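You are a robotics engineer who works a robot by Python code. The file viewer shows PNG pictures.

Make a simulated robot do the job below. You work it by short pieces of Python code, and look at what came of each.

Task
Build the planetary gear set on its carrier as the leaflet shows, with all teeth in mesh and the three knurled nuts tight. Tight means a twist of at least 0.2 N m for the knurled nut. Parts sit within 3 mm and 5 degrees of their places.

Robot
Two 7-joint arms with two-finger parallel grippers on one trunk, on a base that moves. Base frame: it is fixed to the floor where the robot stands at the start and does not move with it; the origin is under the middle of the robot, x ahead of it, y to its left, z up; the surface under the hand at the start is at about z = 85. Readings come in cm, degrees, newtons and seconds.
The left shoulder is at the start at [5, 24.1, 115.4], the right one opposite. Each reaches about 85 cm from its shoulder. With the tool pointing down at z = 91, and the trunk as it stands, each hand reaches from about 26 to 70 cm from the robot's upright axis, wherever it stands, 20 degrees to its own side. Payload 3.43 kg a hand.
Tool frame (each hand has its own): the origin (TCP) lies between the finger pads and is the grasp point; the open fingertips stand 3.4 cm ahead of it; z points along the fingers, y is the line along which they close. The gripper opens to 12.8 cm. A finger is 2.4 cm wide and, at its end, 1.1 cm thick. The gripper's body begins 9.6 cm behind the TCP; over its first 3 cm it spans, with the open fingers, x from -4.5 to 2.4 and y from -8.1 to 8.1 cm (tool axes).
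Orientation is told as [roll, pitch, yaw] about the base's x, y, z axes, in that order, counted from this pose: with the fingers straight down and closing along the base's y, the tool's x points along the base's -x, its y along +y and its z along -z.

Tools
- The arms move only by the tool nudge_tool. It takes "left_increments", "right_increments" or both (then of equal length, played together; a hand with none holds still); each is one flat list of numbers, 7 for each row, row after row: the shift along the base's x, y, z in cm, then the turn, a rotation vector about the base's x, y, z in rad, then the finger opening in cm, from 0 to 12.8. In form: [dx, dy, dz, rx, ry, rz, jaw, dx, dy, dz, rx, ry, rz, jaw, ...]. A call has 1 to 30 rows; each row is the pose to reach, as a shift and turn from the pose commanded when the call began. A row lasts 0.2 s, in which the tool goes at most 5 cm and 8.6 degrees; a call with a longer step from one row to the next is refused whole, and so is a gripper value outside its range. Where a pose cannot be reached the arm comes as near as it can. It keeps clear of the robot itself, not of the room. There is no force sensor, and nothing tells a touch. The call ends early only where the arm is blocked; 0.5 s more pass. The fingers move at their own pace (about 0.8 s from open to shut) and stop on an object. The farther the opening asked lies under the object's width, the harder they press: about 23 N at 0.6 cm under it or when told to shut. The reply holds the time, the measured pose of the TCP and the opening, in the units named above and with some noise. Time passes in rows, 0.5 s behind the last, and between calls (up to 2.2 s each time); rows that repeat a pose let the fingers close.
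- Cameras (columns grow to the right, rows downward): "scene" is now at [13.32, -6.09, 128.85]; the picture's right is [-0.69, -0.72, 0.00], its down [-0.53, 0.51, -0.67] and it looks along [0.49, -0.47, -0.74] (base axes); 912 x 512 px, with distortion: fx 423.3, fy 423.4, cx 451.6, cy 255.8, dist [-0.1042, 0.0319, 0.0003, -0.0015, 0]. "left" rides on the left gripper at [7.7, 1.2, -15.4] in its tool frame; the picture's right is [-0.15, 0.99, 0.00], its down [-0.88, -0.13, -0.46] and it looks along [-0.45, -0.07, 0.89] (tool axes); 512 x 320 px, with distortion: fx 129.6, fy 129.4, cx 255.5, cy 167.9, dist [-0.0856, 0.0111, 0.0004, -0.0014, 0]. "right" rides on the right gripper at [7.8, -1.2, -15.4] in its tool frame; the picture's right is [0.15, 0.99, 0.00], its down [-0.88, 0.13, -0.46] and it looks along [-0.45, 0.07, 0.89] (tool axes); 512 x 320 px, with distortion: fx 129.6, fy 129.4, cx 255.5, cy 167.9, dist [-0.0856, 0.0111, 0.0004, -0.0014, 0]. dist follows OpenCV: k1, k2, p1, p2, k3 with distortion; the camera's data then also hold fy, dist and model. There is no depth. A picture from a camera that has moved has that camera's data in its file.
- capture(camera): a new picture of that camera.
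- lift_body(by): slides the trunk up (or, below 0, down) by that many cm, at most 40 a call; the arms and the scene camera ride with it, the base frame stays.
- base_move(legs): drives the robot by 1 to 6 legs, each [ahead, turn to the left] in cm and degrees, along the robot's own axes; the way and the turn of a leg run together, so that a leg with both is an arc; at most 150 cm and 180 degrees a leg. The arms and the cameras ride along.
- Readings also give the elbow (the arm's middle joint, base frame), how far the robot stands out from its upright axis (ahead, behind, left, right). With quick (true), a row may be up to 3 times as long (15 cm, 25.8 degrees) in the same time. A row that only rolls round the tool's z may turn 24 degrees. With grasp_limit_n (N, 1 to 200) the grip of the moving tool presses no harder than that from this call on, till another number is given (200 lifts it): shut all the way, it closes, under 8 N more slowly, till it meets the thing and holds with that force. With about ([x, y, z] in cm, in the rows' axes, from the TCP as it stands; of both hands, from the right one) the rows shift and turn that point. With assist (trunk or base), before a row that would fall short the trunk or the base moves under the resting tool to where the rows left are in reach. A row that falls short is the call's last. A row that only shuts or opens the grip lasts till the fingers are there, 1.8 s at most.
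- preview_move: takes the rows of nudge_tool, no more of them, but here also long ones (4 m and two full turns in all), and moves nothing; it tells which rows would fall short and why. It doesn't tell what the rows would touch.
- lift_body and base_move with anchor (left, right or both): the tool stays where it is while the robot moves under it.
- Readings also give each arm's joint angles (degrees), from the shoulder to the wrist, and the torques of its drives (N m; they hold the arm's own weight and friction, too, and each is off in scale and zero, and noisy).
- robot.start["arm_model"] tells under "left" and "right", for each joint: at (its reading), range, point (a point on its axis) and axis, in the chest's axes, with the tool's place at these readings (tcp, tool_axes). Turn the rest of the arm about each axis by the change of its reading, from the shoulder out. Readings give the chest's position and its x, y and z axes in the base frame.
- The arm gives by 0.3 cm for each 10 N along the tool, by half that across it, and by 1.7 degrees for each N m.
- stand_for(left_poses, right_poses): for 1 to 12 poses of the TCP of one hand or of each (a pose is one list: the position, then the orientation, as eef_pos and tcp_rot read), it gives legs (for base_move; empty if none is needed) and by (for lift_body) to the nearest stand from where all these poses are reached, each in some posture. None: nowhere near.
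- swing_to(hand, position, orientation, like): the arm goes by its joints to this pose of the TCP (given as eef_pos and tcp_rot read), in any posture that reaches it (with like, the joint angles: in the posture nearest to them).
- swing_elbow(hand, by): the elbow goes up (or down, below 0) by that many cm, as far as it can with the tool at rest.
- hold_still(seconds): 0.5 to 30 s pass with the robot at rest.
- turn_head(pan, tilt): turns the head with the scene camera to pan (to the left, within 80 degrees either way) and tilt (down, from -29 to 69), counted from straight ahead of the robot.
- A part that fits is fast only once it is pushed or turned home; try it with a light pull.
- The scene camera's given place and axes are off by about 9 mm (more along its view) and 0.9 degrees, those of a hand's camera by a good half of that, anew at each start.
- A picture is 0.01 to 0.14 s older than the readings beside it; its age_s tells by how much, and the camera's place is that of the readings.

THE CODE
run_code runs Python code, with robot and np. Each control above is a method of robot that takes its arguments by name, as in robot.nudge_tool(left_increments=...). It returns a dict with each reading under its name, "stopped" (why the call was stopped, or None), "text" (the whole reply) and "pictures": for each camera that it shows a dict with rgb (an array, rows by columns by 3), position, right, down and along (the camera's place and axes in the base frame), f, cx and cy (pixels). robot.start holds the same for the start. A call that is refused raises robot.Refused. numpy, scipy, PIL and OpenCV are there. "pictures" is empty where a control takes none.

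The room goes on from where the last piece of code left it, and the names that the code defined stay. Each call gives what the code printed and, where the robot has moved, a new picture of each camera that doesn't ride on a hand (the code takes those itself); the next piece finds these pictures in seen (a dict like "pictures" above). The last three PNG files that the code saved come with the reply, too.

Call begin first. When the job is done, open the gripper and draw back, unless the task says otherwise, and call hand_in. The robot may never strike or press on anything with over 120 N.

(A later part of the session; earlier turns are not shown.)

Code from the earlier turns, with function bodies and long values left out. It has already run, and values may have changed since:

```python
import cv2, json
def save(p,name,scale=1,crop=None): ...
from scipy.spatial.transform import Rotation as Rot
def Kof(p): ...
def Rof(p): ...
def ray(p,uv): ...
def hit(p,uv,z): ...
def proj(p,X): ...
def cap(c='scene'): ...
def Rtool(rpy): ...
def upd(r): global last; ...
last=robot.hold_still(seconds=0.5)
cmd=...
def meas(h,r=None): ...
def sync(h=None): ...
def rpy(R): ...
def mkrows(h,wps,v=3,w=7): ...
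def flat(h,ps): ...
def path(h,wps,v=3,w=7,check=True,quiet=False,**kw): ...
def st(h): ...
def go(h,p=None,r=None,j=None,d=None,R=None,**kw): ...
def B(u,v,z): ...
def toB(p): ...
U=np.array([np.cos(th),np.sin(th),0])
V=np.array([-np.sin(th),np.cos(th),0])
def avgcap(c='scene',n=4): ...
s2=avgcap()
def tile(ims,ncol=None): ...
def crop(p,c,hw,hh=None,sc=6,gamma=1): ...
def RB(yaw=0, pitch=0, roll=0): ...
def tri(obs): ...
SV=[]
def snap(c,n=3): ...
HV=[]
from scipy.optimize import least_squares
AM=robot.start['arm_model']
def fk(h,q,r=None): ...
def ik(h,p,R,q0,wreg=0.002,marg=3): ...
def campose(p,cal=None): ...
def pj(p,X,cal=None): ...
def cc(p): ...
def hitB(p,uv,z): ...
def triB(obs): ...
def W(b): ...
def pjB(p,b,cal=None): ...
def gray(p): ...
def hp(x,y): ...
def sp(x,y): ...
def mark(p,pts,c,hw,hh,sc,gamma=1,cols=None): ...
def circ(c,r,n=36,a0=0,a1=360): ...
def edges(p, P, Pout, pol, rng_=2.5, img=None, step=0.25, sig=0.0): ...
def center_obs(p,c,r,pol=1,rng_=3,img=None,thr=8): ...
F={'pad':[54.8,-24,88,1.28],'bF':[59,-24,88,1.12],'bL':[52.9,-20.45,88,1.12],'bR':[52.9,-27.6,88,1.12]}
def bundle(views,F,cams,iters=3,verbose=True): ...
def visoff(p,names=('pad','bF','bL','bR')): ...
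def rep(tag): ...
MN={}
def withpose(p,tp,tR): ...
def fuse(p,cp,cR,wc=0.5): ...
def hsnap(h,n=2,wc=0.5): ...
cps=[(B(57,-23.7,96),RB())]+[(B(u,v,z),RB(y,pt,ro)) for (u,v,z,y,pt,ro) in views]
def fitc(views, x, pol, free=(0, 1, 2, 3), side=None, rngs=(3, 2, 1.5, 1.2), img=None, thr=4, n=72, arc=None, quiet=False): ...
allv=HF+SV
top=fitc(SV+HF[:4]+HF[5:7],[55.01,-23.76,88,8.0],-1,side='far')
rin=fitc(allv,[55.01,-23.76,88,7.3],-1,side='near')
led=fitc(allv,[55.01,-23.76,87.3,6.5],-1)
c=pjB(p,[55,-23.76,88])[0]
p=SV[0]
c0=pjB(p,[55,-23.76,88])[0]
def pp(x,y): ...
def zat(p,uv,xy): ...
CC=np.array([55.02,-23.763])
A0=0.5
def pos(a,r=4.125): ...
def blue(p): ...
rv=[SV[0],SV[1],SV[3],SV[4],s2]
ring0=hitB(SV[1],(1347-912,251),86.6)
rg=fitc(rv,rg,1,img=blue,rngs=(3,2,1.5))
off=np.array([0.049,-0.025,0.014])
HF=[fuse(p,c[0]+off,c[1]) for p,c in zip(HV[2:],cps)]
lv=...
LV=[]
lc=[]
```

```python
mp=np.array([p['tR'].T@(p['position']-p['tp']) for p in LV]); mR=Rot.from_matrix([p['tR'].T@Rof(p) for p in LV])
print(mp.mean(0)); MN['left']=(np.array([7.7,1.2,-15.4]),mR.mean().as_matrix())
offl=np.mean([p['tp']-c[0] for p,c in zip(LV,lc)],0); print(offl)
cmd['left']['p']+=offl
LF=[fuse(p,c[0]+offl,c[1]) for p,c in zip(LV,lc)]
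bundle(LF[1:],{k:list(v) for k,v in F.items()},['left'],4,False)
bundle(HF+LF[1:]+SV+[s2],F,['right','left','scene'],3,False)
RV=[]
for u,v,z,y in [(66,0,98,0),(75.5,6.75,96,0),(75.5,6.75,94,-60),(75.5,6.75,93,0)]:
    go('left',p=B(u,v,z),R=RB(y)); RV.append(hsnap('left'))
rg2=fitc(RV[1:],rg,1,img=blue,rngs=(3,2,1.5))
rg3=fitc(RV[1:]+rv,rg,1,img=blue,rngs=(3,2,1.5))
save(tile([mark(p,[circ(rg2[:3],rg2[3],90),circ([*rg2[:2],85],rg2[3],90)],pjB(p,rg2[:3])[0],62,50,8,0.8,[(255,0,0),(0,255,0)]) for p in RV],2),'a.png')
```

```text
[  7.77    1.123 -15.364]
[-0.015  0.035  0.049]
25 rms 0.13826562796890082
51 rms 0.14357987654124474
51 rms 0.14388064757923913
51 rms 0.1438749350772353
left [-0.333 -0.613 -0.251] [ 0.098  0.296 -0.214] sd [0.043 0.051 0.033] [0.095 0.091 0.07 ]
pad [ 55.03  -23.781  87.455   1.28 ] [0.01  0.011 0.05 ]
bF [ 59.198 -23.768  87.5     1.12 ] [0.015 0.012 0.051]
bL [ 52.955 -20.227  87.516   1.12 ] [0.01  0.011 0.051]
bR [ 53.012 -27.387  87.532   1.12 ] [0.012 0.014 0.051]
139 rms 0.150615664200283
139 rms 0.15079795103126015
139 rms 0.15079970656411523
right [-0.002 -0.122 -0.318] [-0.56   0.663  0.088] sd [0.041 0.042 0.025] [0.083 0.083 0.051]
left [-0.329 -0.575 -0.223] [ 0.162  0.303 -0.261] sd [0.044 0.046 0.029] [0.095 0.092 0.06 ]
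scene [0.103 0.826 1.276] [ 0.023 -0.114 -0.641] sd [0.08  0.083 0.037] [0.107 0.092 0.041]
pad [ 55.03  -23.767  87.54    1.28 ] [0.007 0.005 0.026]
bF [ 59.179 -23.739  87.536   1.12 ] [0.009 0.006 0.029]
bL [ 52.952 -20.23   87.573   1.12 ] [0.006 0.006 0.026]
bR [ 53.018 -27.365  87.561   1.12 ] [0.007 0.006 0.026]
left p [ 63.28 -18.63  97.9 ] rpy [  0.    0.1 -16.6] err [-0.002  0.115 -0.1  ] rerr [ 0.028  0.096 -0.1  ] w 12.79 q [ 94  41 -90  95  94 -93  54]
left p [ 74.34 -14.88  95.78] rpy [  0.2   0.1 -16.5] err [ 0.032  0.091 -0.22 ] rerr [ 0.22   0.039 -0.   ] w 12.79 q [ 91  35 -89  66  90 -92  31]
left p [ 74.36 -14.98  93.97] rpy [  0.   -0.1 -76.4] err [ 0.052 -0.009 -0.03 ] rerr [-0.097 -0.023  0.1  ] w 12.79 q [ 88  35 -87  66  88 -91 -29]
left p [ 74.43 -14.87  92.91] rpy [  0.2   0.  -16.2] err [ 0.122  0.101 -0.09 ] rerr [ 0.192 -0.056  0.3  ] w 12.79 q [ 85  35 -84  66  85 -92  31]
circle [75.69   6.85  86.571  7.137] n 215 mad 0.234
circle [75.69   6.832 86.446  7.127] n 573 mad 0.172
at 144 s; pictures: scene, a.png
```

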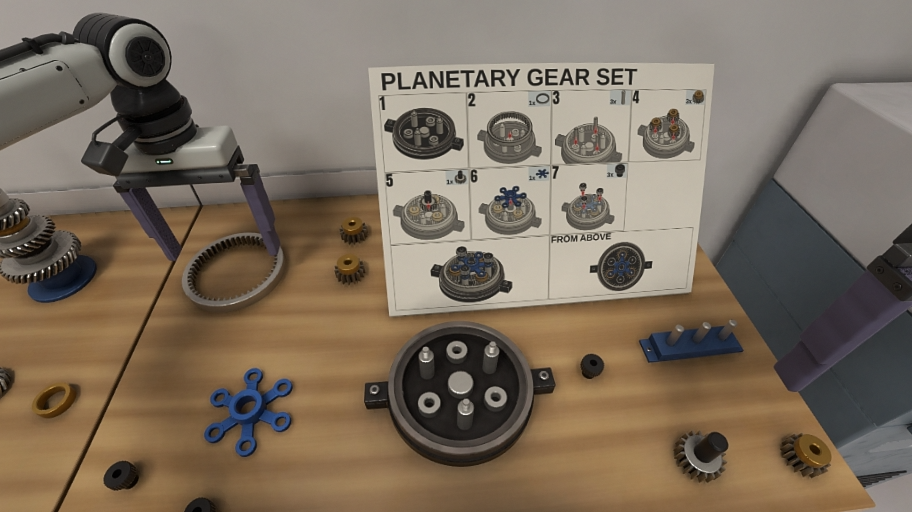

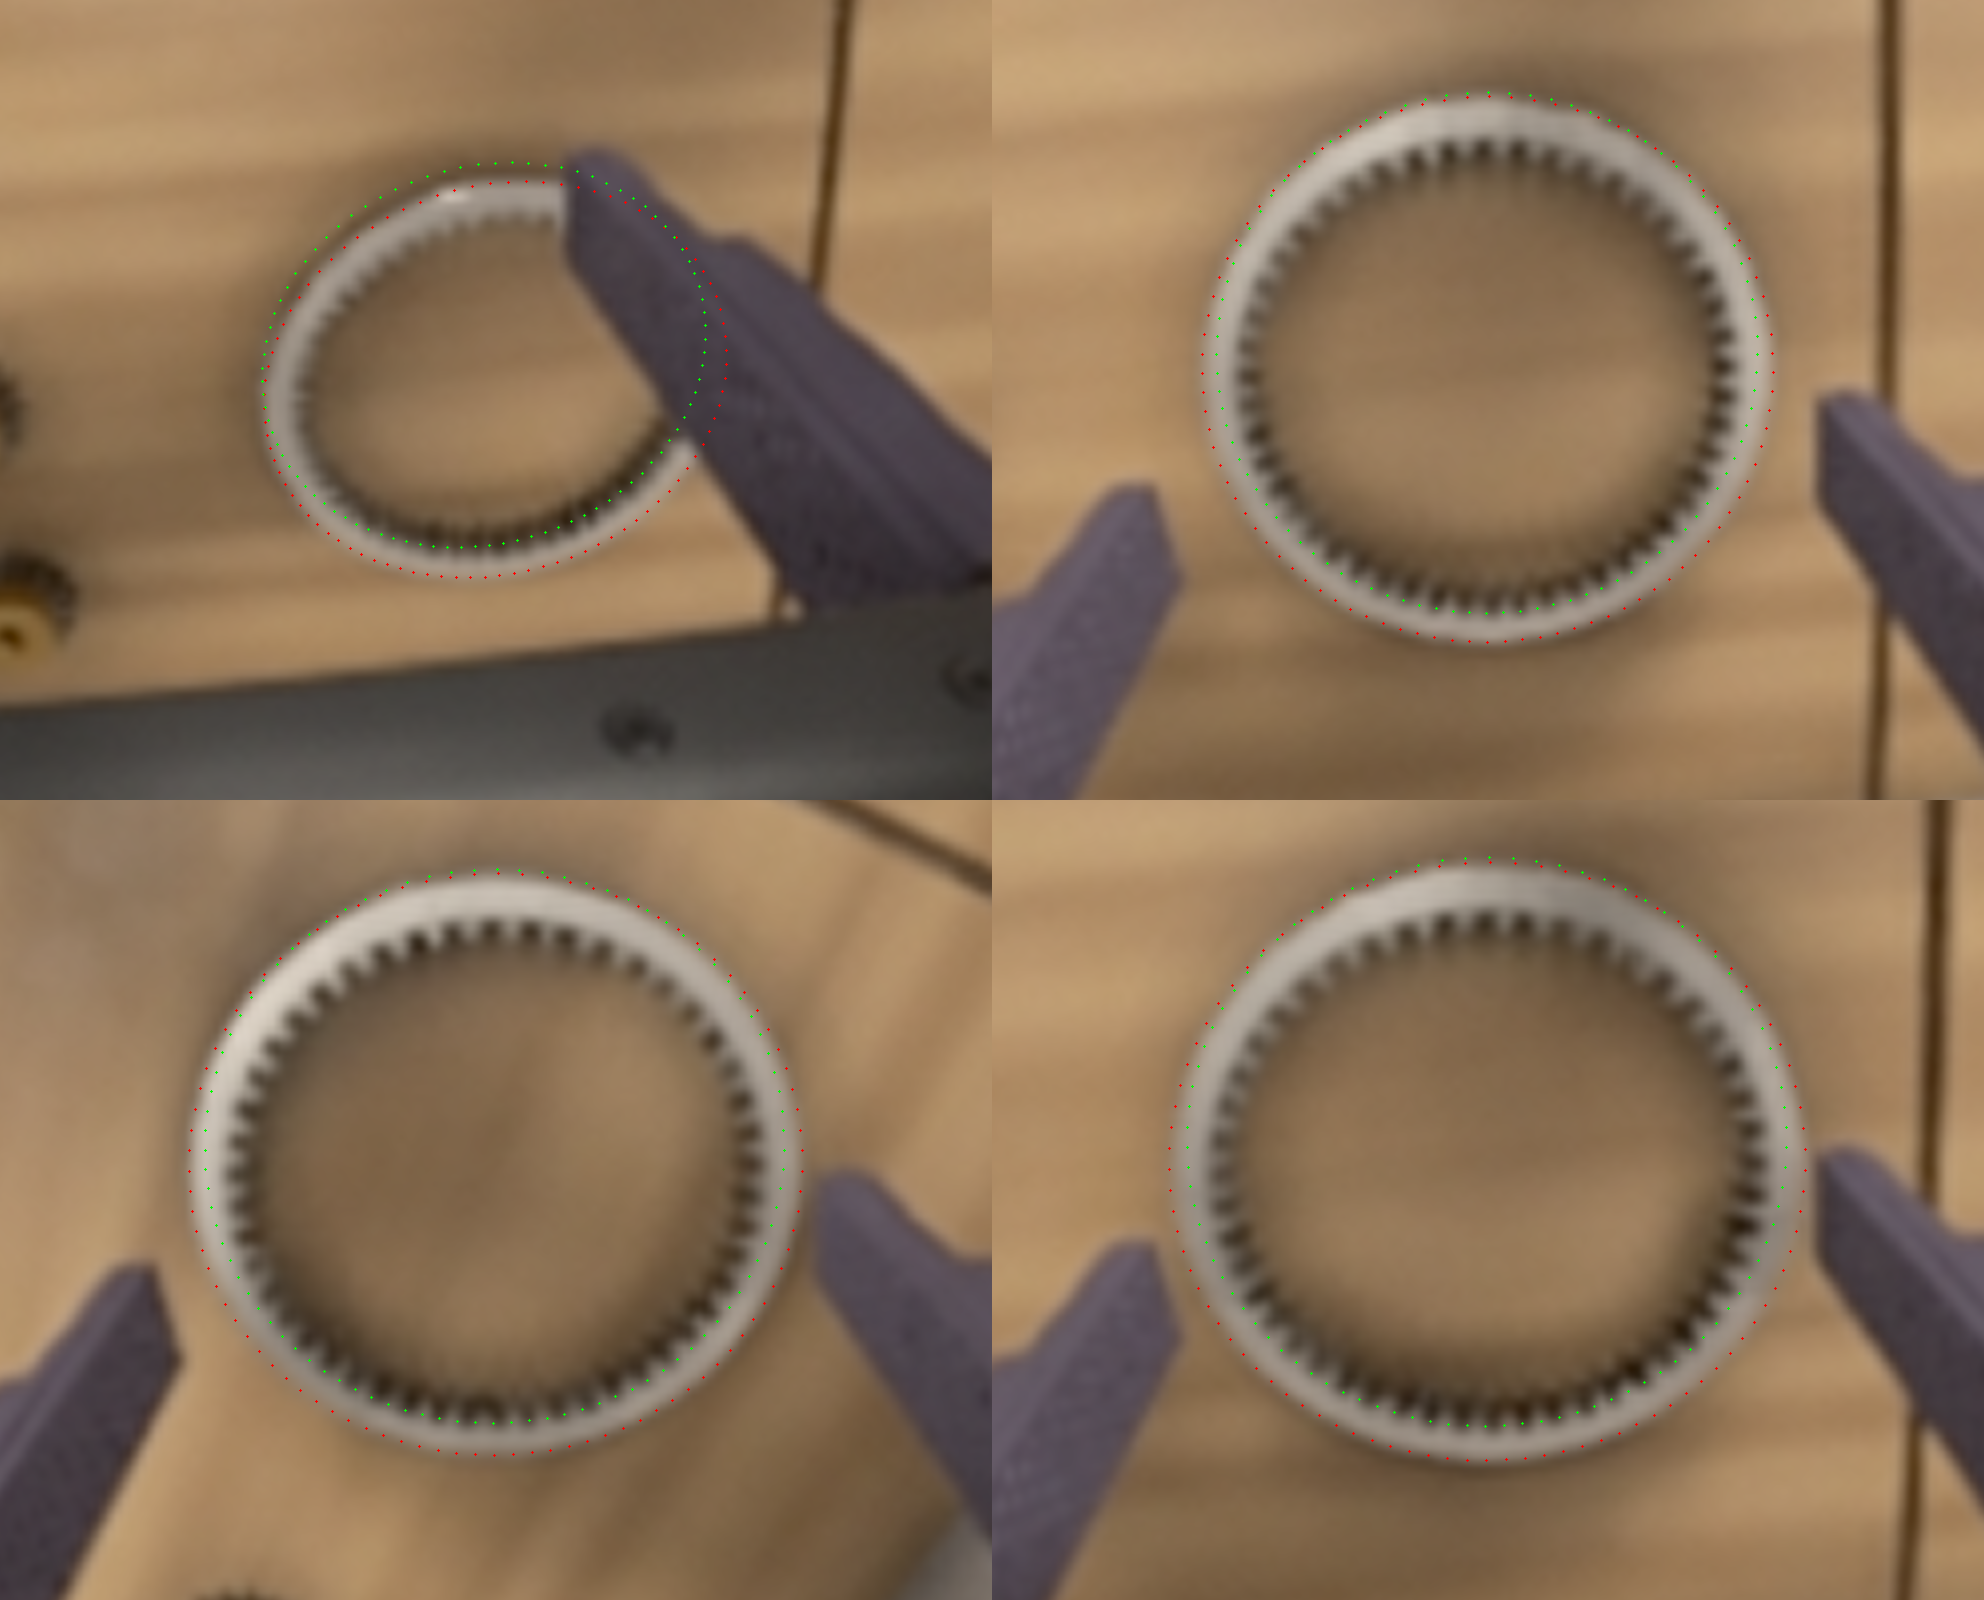

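```python
CC=np.array([55.048,-23.777])
def tq(h): return np.array(last[h+'_joint torques'])
def grip(h,j,n=1,**kw):
    cmd[h]['j']=j
    r=upd(robot.nudge_tool(**{h+'_increments':[0,0,0,0,0,0,float(j)]*n},**kw))
    if r['stopped']: print('STOPPED',r['stopped'])
    st(h); return r
grip('left',7.6)
go('left',p=B(75.69,6.84,90)); print(tq('left'))
go('left',p=B(75.69,6.84,88.7),v=.5); print(tq('left'))
pA=hsnap('left')
grip('left',8.6); grip('left',10.2,3); print(tq('left'))
pB=hsnap('left'); sc=snap('scene')
save(tile([crop(pA,(256,150),70,55,7),crop(pB,(256,150),70,55,7),crop(sc,(235,260),70,55,7)],2),'a.png')
```

```text
left p [ 74.44 -14.88  92.9 ] rpy [  0.    0.  -16.4] err [ 0.132  0.091 -0.1  ] rerr [0.  0.  0.1] w 7.61 q [ 85  35 -84  66  85 -92  31]
left p [ 74.46 -14.97  89.97] rpy [  0.    0.1 -16.4] err [-0.056 -0.031 -0.03 ] rerr [0.028 0.096 0.1  ] w 7.61 q [ 82  34 -84  64  84 -89  30]
[17.54  1.14  5.91  0.99  0.05  0.16  0.04]
left p [ 74.47 -14.94  88.69] rpy [  0.    0.  -16.4] err [-0.046 -0.001 -0.01 ] rerr [0.  0.  0.1] w 7.61 q [ 81  34 -84  64  83 -88  30]
[17.45  1.06  5.56  0.98  0.07  0.18  0.  ]
left p [ 74.47 -14.94  88.69] rpy [  0.    0.  -16.4] err [-0.046 -0.001 -0.01 ] rerr [0.  0.  0.1] w 8.61 q [ 81  34 -84  64  83 -88  30]
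left p [ 74.47 -14.93  88.69] rpy [  0.3   0.  -16.4] err [-0.046  0.009 -0.01 ] rerr [ 0.288 -0.085  0.1  ] w 9.36 q [ 81  34 -84  64  83 -88  30]
[17.49  1.    5.79  0.98  0.26  0.2   0.02]
at 154 s; pictures: scene, a.png
```

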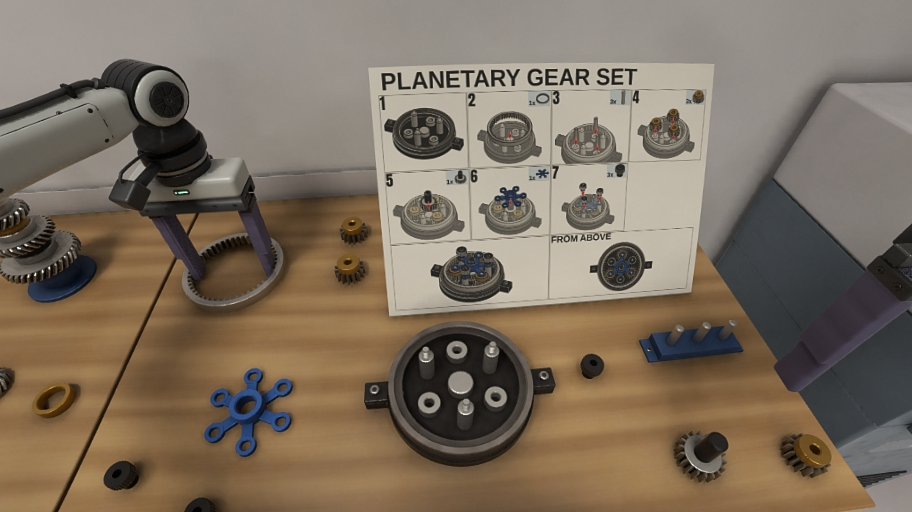

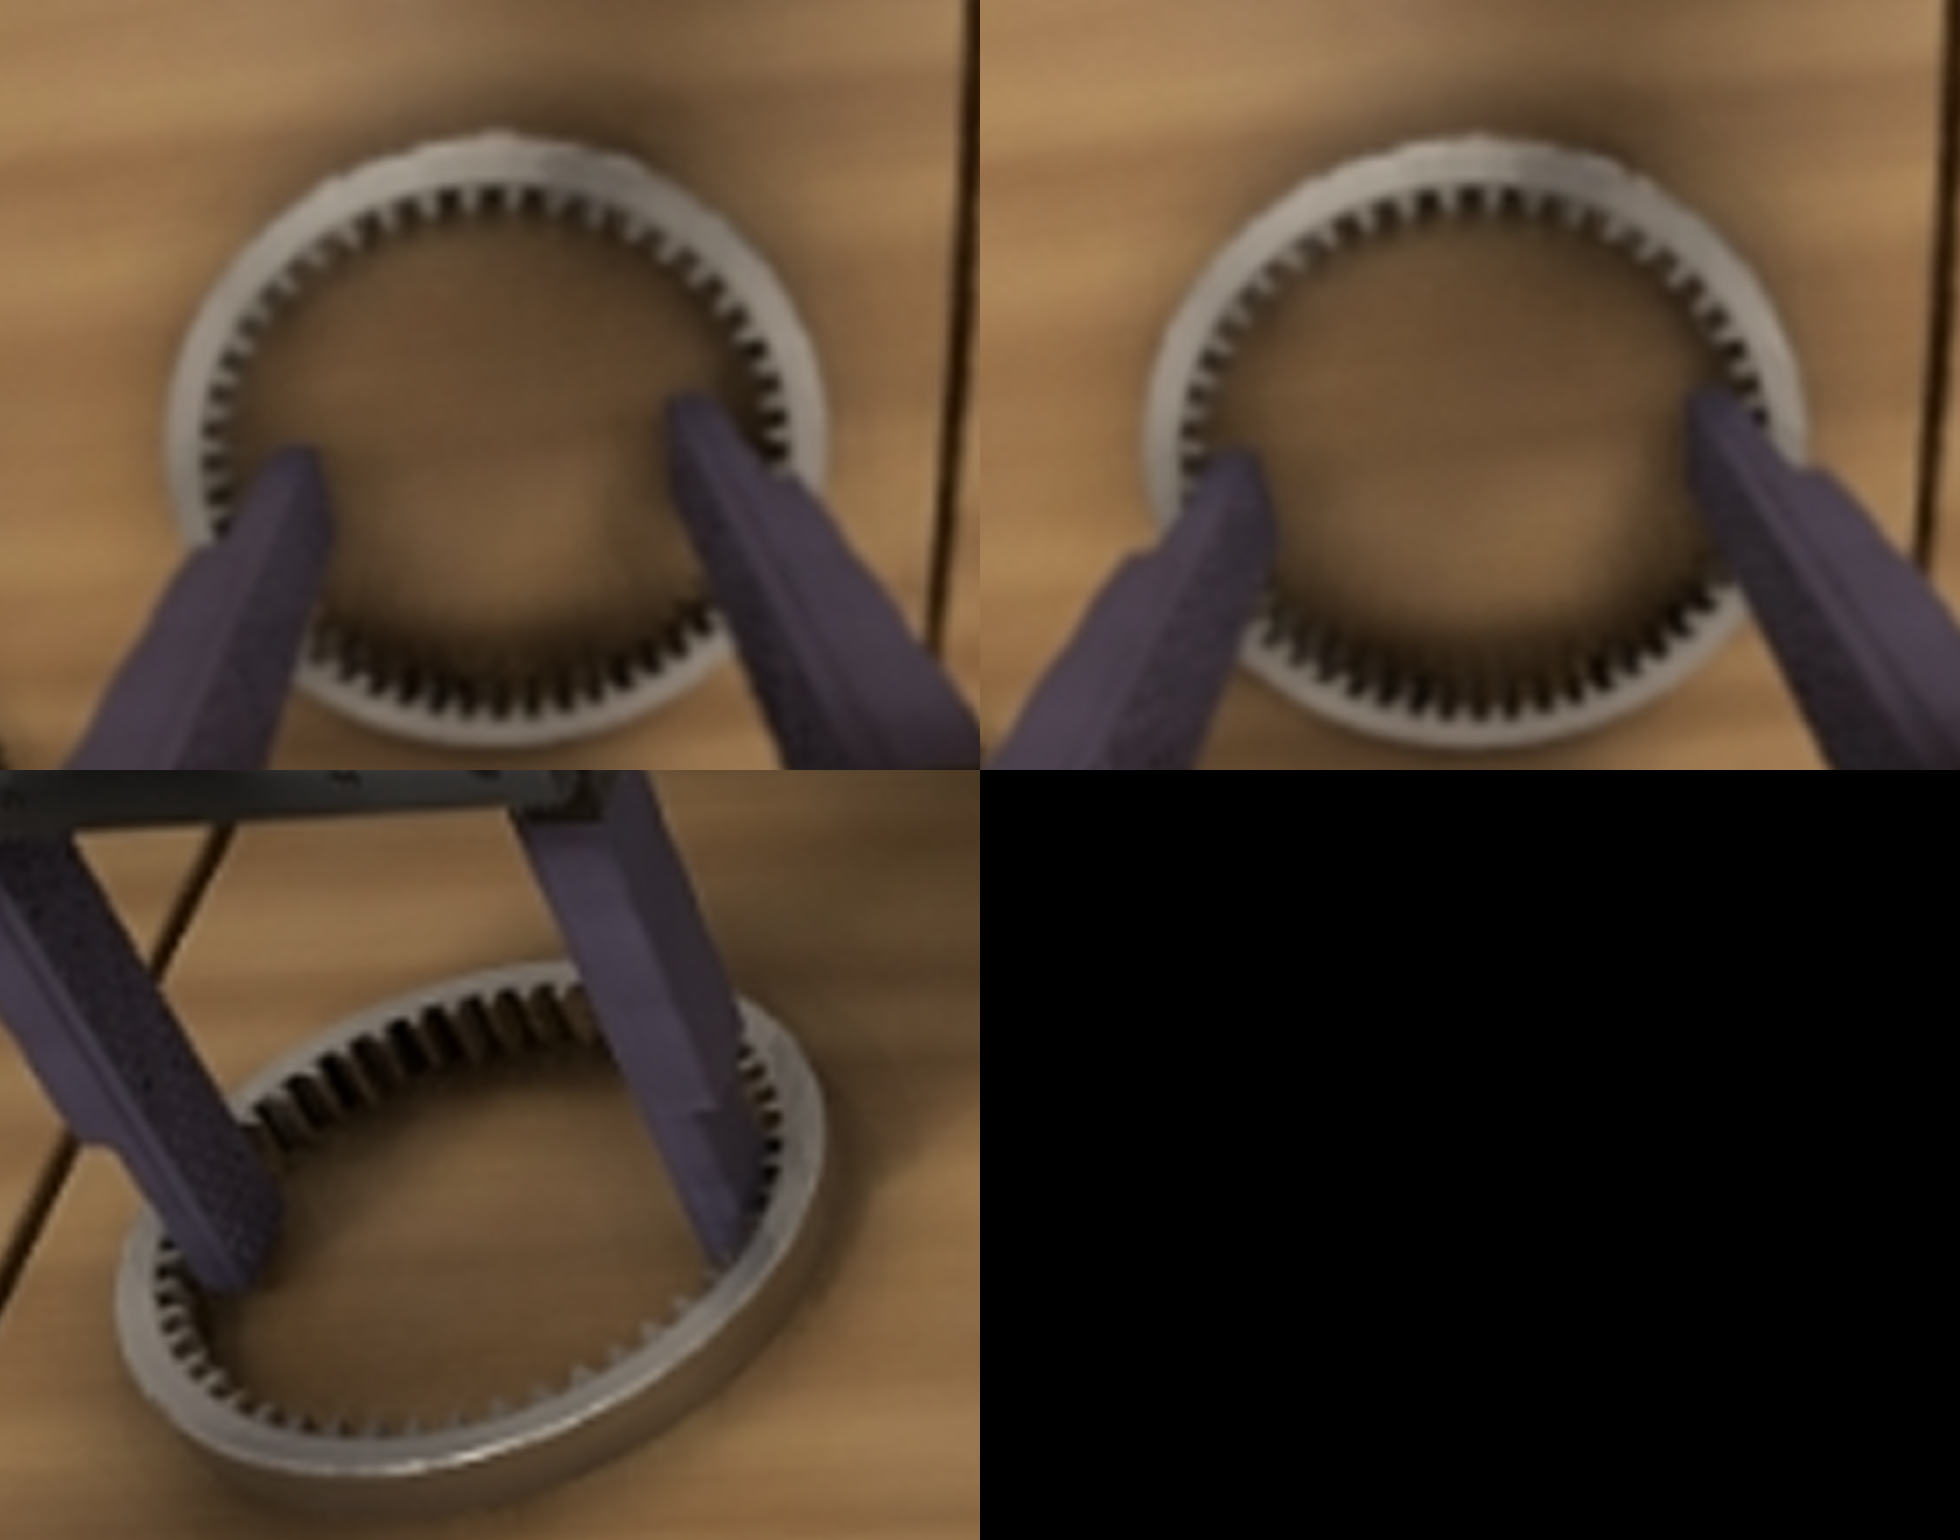

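```python
go('left',d=[0,0,1],v=.3); print(tq('left'))
upd(robot.hold_still(seconds=1)); st('left')
pC=hsnap('left'); sc=snap('scene')
def notfing(p,P):
    a=pjB(p,P); im=p['f32']; ok=np.ones(len(a),bool)
    m=((im[...,2]>im[...,1]+4)&(im[...,0]>im[...,1])).astype(np.uint8); m=cv2.dilate(cv2.morphologyEx(m,cv2.MORPH_OPEN,np.ones((3,3),np.uint8)),np.ones((7,7),np.uint8))
    i=np.clip(np.round(a).astype(int),0,[im.shape[1]-1,im.shape[0]-1]); return m[i[:,1],i[:,0]]==0
r0=fitc([pB],[75.69,6.84,86.45,7.11],1,free=(0,1,2),img=blue,arc=notfing)
r1=fitc([pC],[75.69,6.84,87.45,7.11],1,free=(0,1,2),img=blue,arc=notfing)
r2=fitc([sc],[75.6,6.8,87.45,7.11],1,free=(0,1,2),img=blue,arc=notfing)
save(tile([mark(pC,[circ(r1[:3],r1[3],90)],(256,150),70,55,7),mark(sc,[circ(r2[:3],r2[3],90)],(235,260),70,55,7)],2),'a.png')
```

```text
left p [ 74.5  -14.98  89.49] rpy [  0.1  -0.1 -16.4] err [-0.016 -0.041 -0.21 ] rerr [ 0.068 -0.124  0.1  ] w 9.36 q [ 82  34 -84  64  83 -88  30]
[20.91  1.71  7.57  1.46  0.06  0.09  0.02]
left p [ 74.51 -14.95  89.46] rpy [  0.1  -0.1 -16.4] err [-0.006 -0.011 -0.24 ] rerr [ 0.068 -0.124  0.1  ] w 9.36 q [ 82  34 -84  64  83 -88  30]
circle [75.693  6.885 86.62   7.11 ] n 54 mad 0.222
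circle [75.721  6.835 87.478  7.11 ] n 57 mad 0.138
circle [75.747  6.865 87.276  7.11 ] n 57 mad 0.106
at 159 s; pictures: scene, a.png
```

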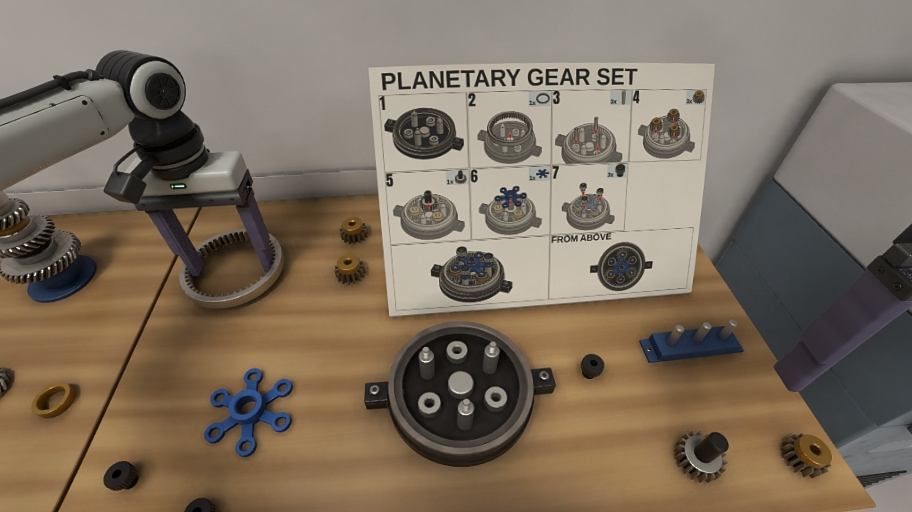

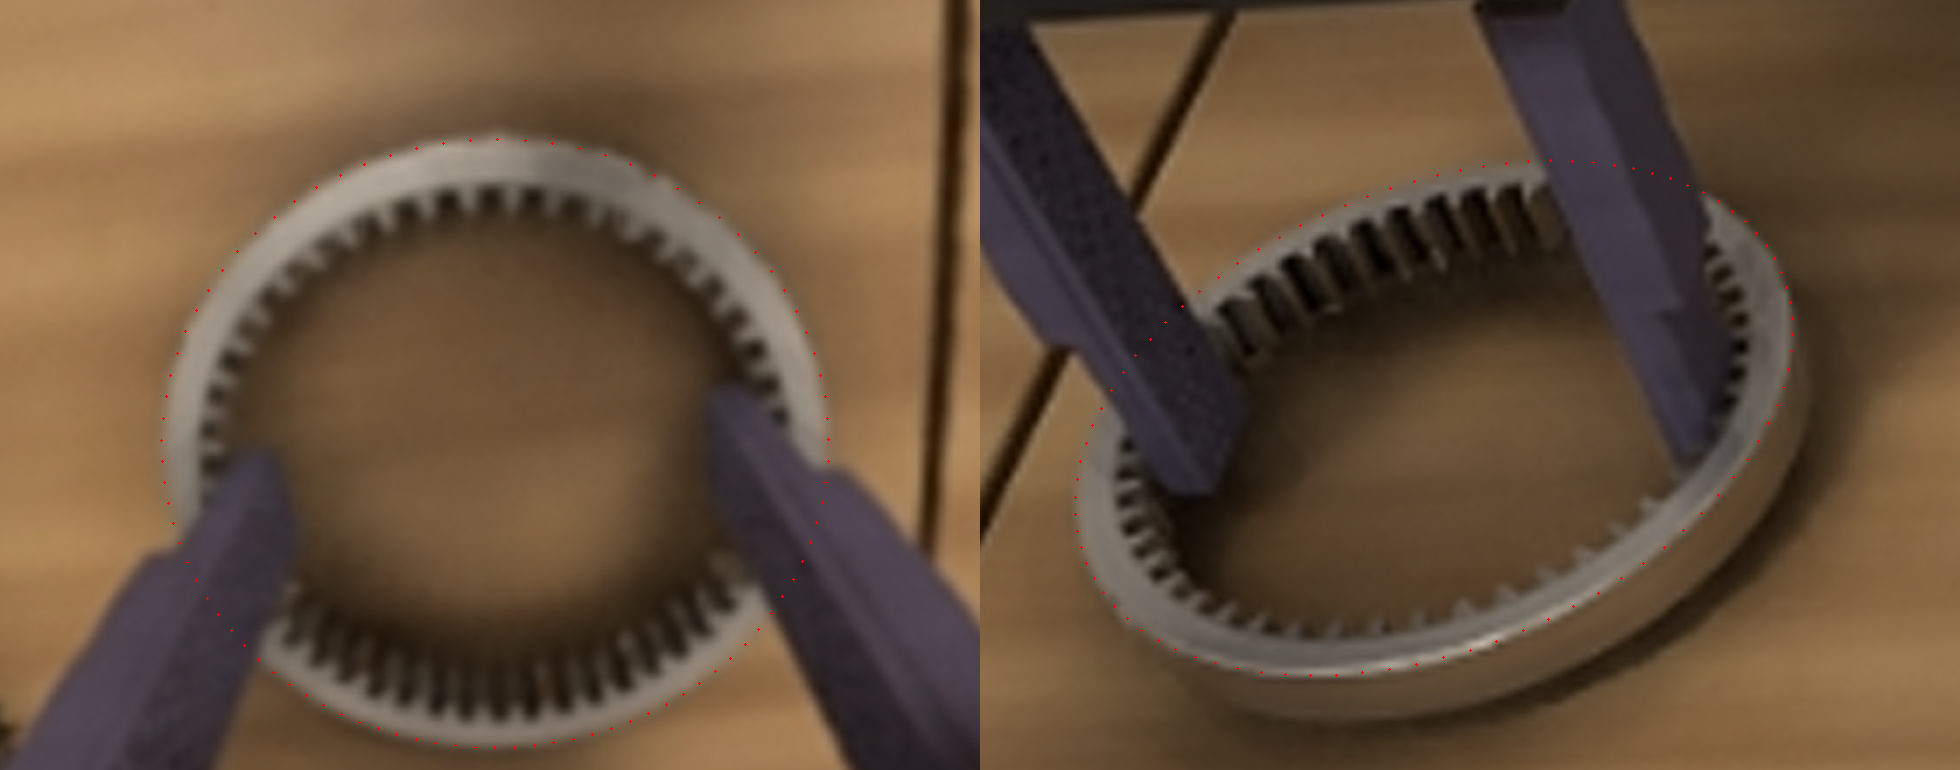

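```python
path('left',[dict(p=B(75.69,6.84,97.5),v=1.5),dict(p=B(56,4,97.5),v=2),dict(p=B(*CC,97.5),v=2,R=RB(0.5))])
go('left',p=B(*CC,96),v=1); print(tq('left'))
pC=hsnap('left',wc=0.3); sc=snap('scene')
print(visoff(pC),visoff(sc))
r1=fitc([pC],[*CC,93.6,7.11],1,free=(0,1,2),img=blue,arc=notfing)
r2=fitc([sc],[*CC,93.6,7.11],1,free=(0,1,2),img=blue,arc=notfing)
save(tile([mark(pC,[circ(r1[:3],r1[3],90)],(256,150),70,55,7),mark(sc,[circ(r2[:3],r2[3],90)],(460,370),100,90,4.9)],2),'a.png')
```

```text
left p [ 46.01 -38.39  97.28] rpy [ -0.1   0.1 -15.9] err [-0.018  0.042 -0.22 ] rerr [-0.069  0.124  0.1  ] w 9.36 q [  85    7  -79   97   86 -101   91]
left p [ 46.1  -38.46  95.81] rpy [  0.    0.1 -16. ] err [ 0.072 -0.028 -0.19 ] rerr [ 0.028  0.096 -0.   ] w 9.36 q [  84    7  -80   97   85 -100   90]
[16.16  0.21  8.54  1.16  0.17  0.13 -0.05]
(array([0.078, 0.001]), 4) (array([0.014, 0.01 ]), 2)
circle [ 55.055 -23.751  93.682   7.11 ] n 13 mad 0.079
circle [ 55.123 -23.777  93.426   7.11 ] n 31 mad 0.093
at 169 s; pictures: scene, a.png
```

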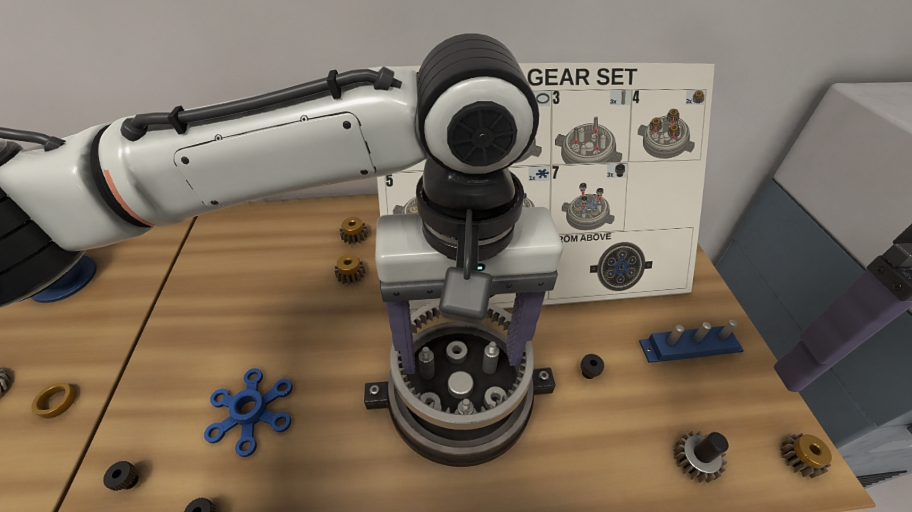

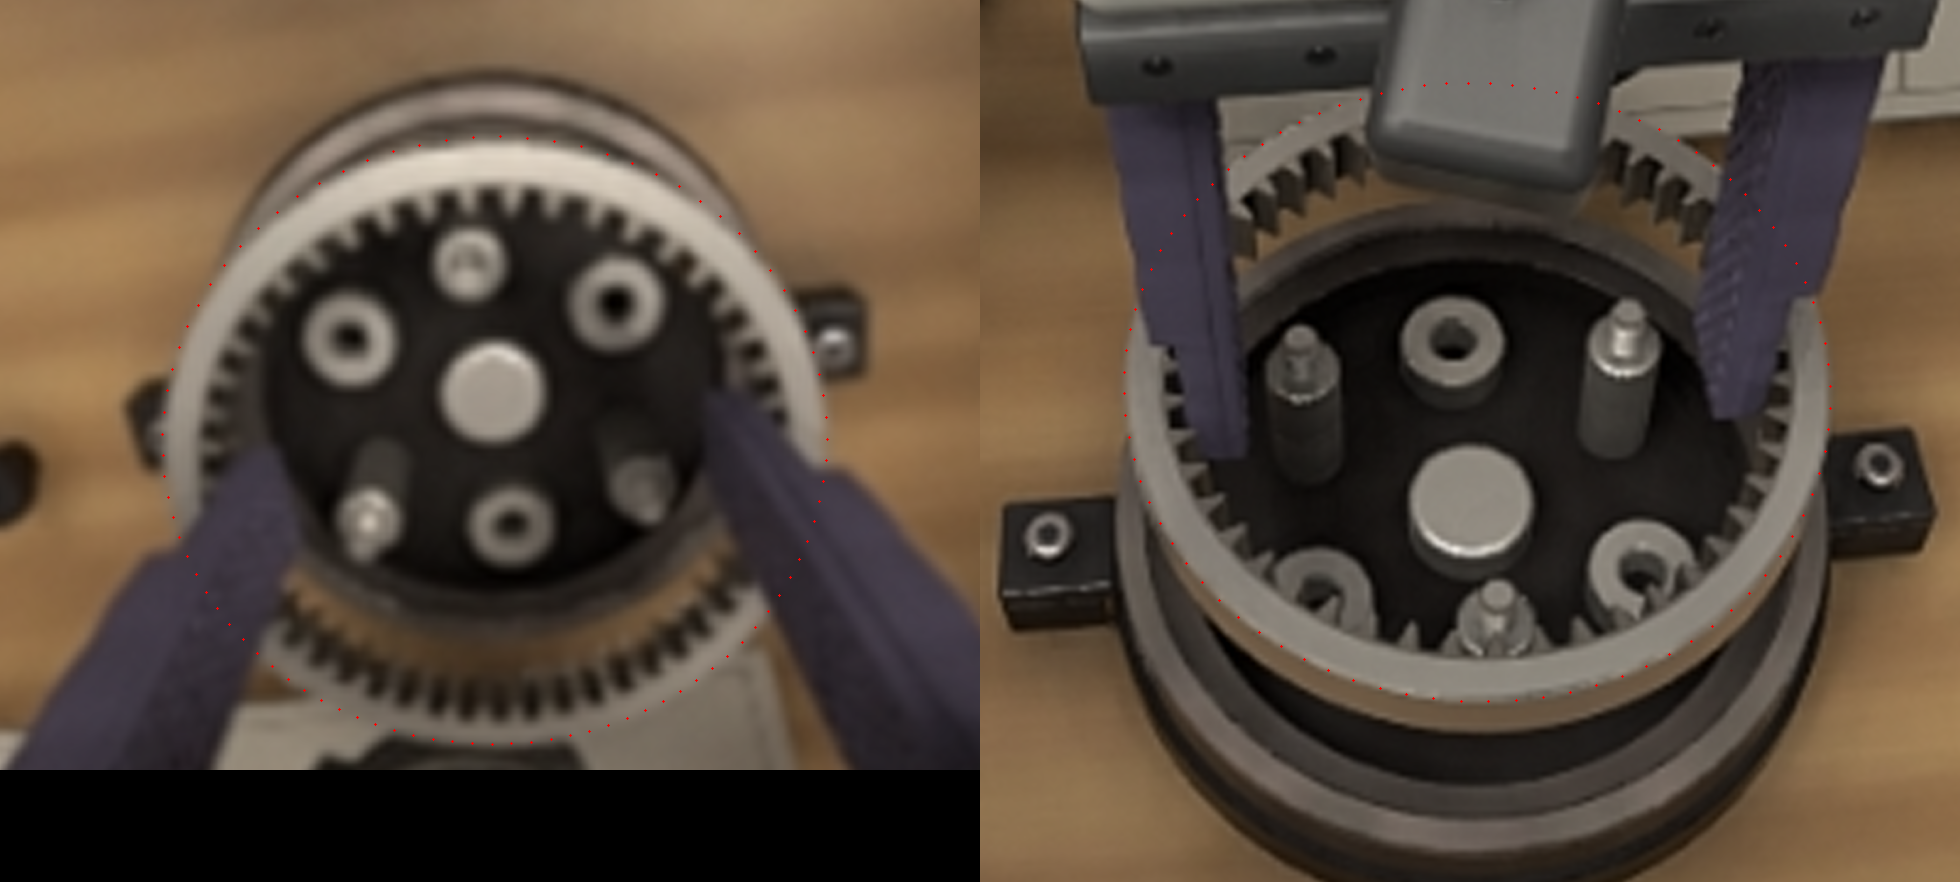

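```python
def jac(h,q=None):
    q=np.array(last[h+'_joint angles']) if q is None else q
    m=AM[h]; R=np.eye(3); t=np.zeros(3); ax=[];pts=[]
    for i in range(7):
        a=np.array(m['axis'][i]); a=a/np.linalg.norm(a); P=np.array(m['point'][i])
        pts.append(R@P+t); ax.append(R@a)
        Ri=Rot.from_rotvec(a*np.radians(q[i]-m['at'][i])).as_matrix(); t=t+R@(P-Ri@P); R=R@Ri
    tcp=R@np.array(m['tcp'])+t; C=np.array(last['chest axes']).T; Bm=np.array([U,V,[0,0,1]])@C
    return np.array([np.r_[Bm@np.cross(a,(tcp+R@np.array(m['tool_axes'])[2]*3.4-P)/100),Bm@a] for a,P in zip(ax,pts)])
TS=np.array([.25,.2,.15,.12,.04,.04,.03])
def force(h,t0):
    J=jac(h); d=tq(h)-t0
    f=np.linalg.lstsq(J[:,[0,1,2,5]]/TS[:,None],-d/TS,rcond=None)[0]
    return f
def descend(h,zs,xy=None,t0=None,fmax=None,v=0.3,R=None):
    out=[]
    for z in zs:
        b=toB(cmd[h]['p']); 
        if xy is not None: b[:2]=xy
        b[2]=z; go(h,p=W(b),v=v,quiet=True,check=False,R=R)
        if t0 is None: t0=tq(h)
        f=force(h,t0); e=toB(meas(h)[0]-cmd[h]['p'])
        print('z %.2f'%z,'err',e.round(2),'F',f.round(2),'w',last[h+'_gripper_width']); out.append((z,e,f))
        if fmax and (f[2]>fmax or np.hypot(f[0],f[1])>fmax): break
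    return t0,out
go('left',p=B(CC[0]-0.03,CC[1],93),v=1)
t0,o=descend('left',[92.6,92.3,92.0,91.8,91.6,91.4,91.2,91.1],fmax=7)
sc=snap('scene');pC=hsnap('left',wc=0.3)
save(tile([crop(pC,(256,150),70,55,7),crop(sc,(460,380),100,90,4.9)],2),'a.png')
```

```text
left p [ 45.93 -38.37  92.82] rpy [  0.    0.1 -16. ] err [-0.069  0.054 -0.18 ] rerr [ 0.028  0.096 -0.   ] w 9.36 q [ 86   8 -88  98  86 -92  91]
z 92.60 err [-0.06  0.09 -0.16] F [0. 0. 0. 0.] w 9.36
z 92.30 err [ 0.11 -0.01  0.02] F [ 0.3  -0.25 -1.01 -0.03] w 9.36
z 92.00 err [-0.01  0.08 -0.12] F [ 0.36 -0.28 -1.26 -0.02] w 9.36
z 91.80 err [ 0.09 -0.02 -0.11] F [ 0.3  -0.16 -0.82 -0.02] w 9.36
z 91.60 err [-0.02  0.04 -0.09] F [ 0.79 -0.26 -0.94 -0.01] w 9.36
z 91.40 err [-0.04 -0.04 -0.16] F [ 0.07  0.25  1.26 -0.05] w 9.36
z 91.20 err [-0.04 -0.04  0.03] F [-0.38  0.54  7.55 -0.02] w 9.36
at 177 s; pictures: scene, a.png
```

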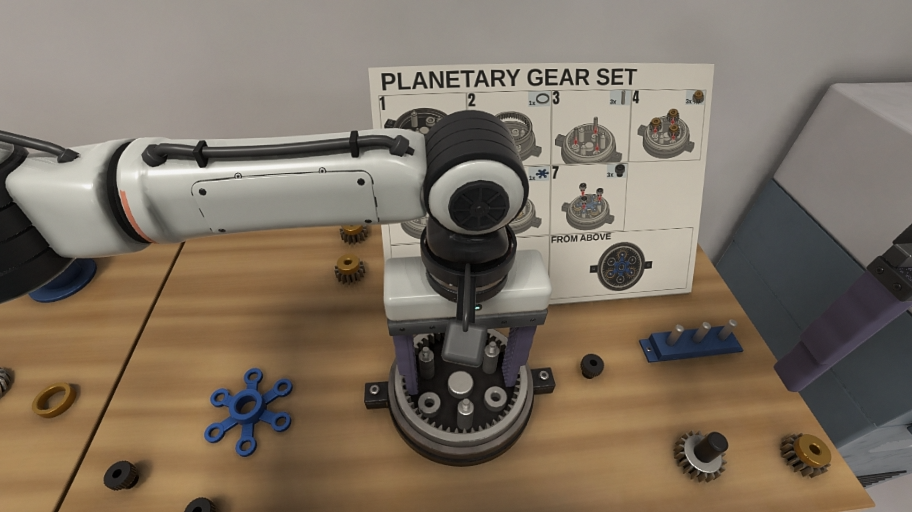

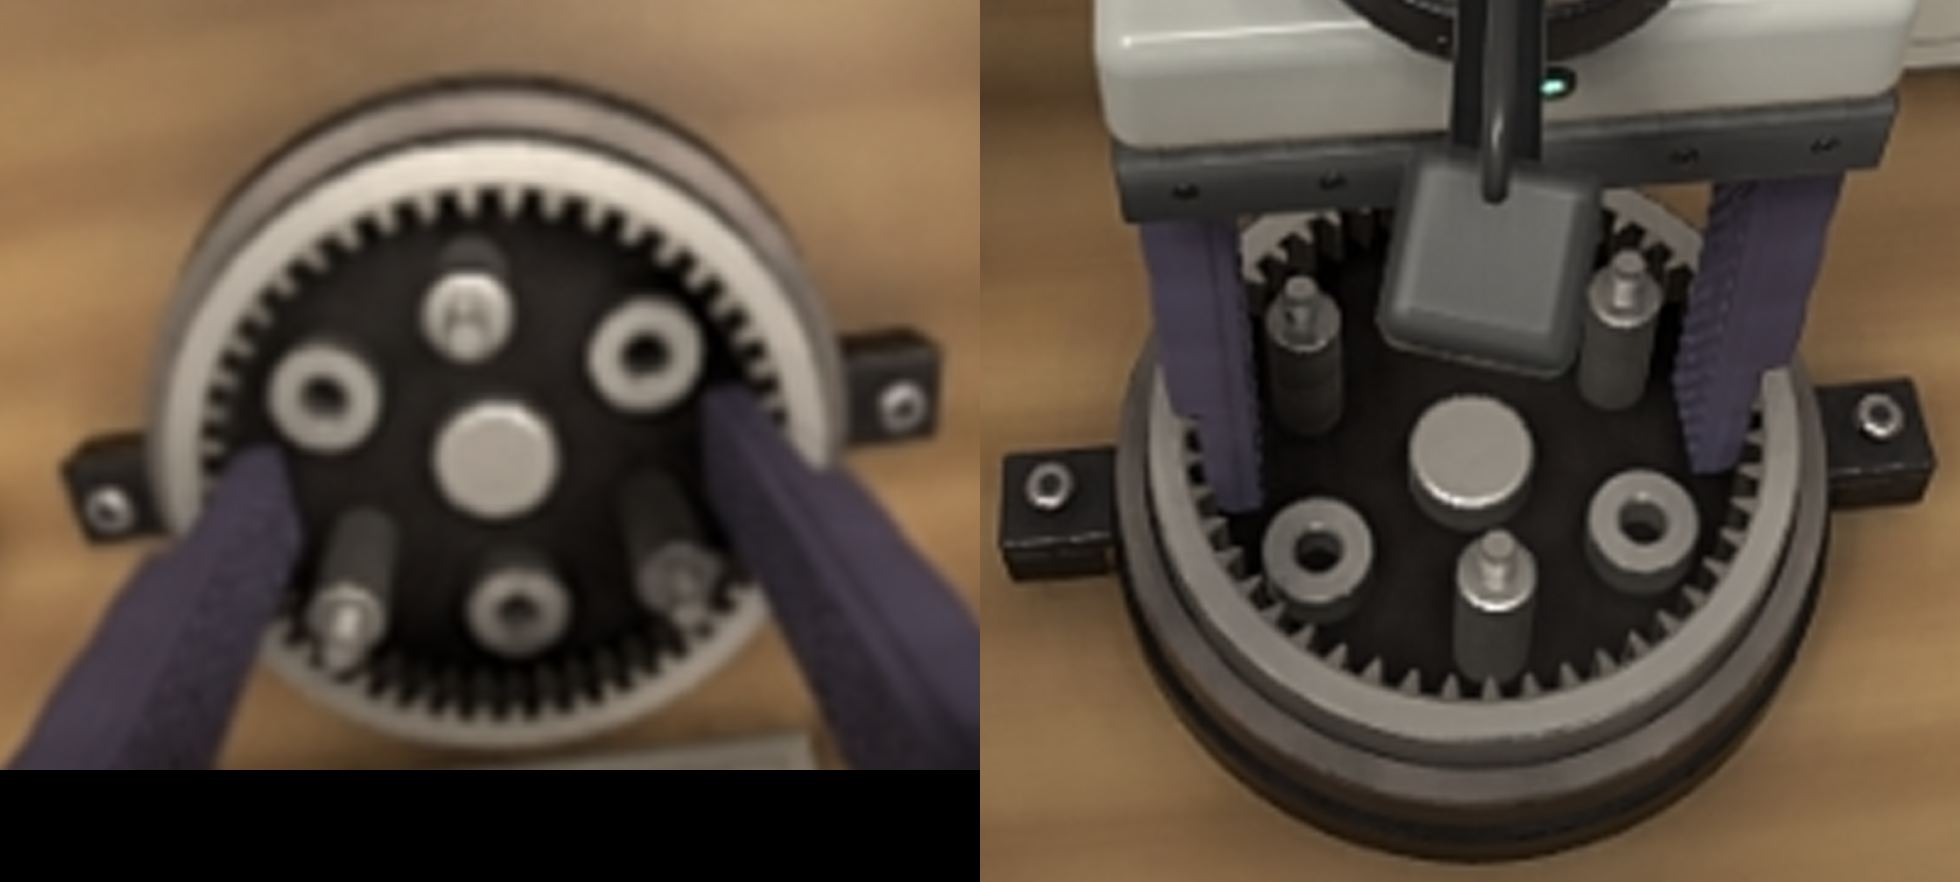

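```python
grip('left',8.75,2)
go('left',p=B(CC[0]-0.03,CC[1],97),v=1)
p1_=hsnap('left')
go('left',p=B(54,6,100),R=RB(0))
sc=snap('scene'); print(visoff(sc))
r2=fitc([sc,p1_],[*CC,88.95,7.1],1,arc=notfing)
save(tile([mark(p1_,[circ(r2[:3],r2[3],90)],(256,140),70,55,7),mark(sc,[circ(r2[:3],r2[3],90)],(460,380),100,90,4.9)],2),'a.png')
```

```text
left p [ 45.96 -38.43  91.08] rpy [  0.1   0.  -16. ] err [-0.039 -0.006 -0.12 ] rerr [ 0.096 -0.028 -0.   ] w 8.79 q [ 84   7 -90  97  84 -90  90]
left p [ 46.02 -38.37  97.06] rpy [  0.1   0.  -16. ] err [0.021 0.054 0.06 ] rerr [ 0.096 -0.028 -0.   ] w 8.79 q [ 89   7 -84  97  90 -96  91]
left p [ 53.45  -9.41 100.04] rpy [ -0.3  -0.2 -16.6] err [-0.03   0.174  0.04 ] rerr [-0.345 -0.106 -0.101] w 8.79 q [  87   63  -74  124   96 -101   61]
(array([ 0.022, -0.033]), 4)
circle [ 55.133 -23.83   88.914   7.091] n 130 mad 0.133
at 184 s; pictures: scene, a.png
```

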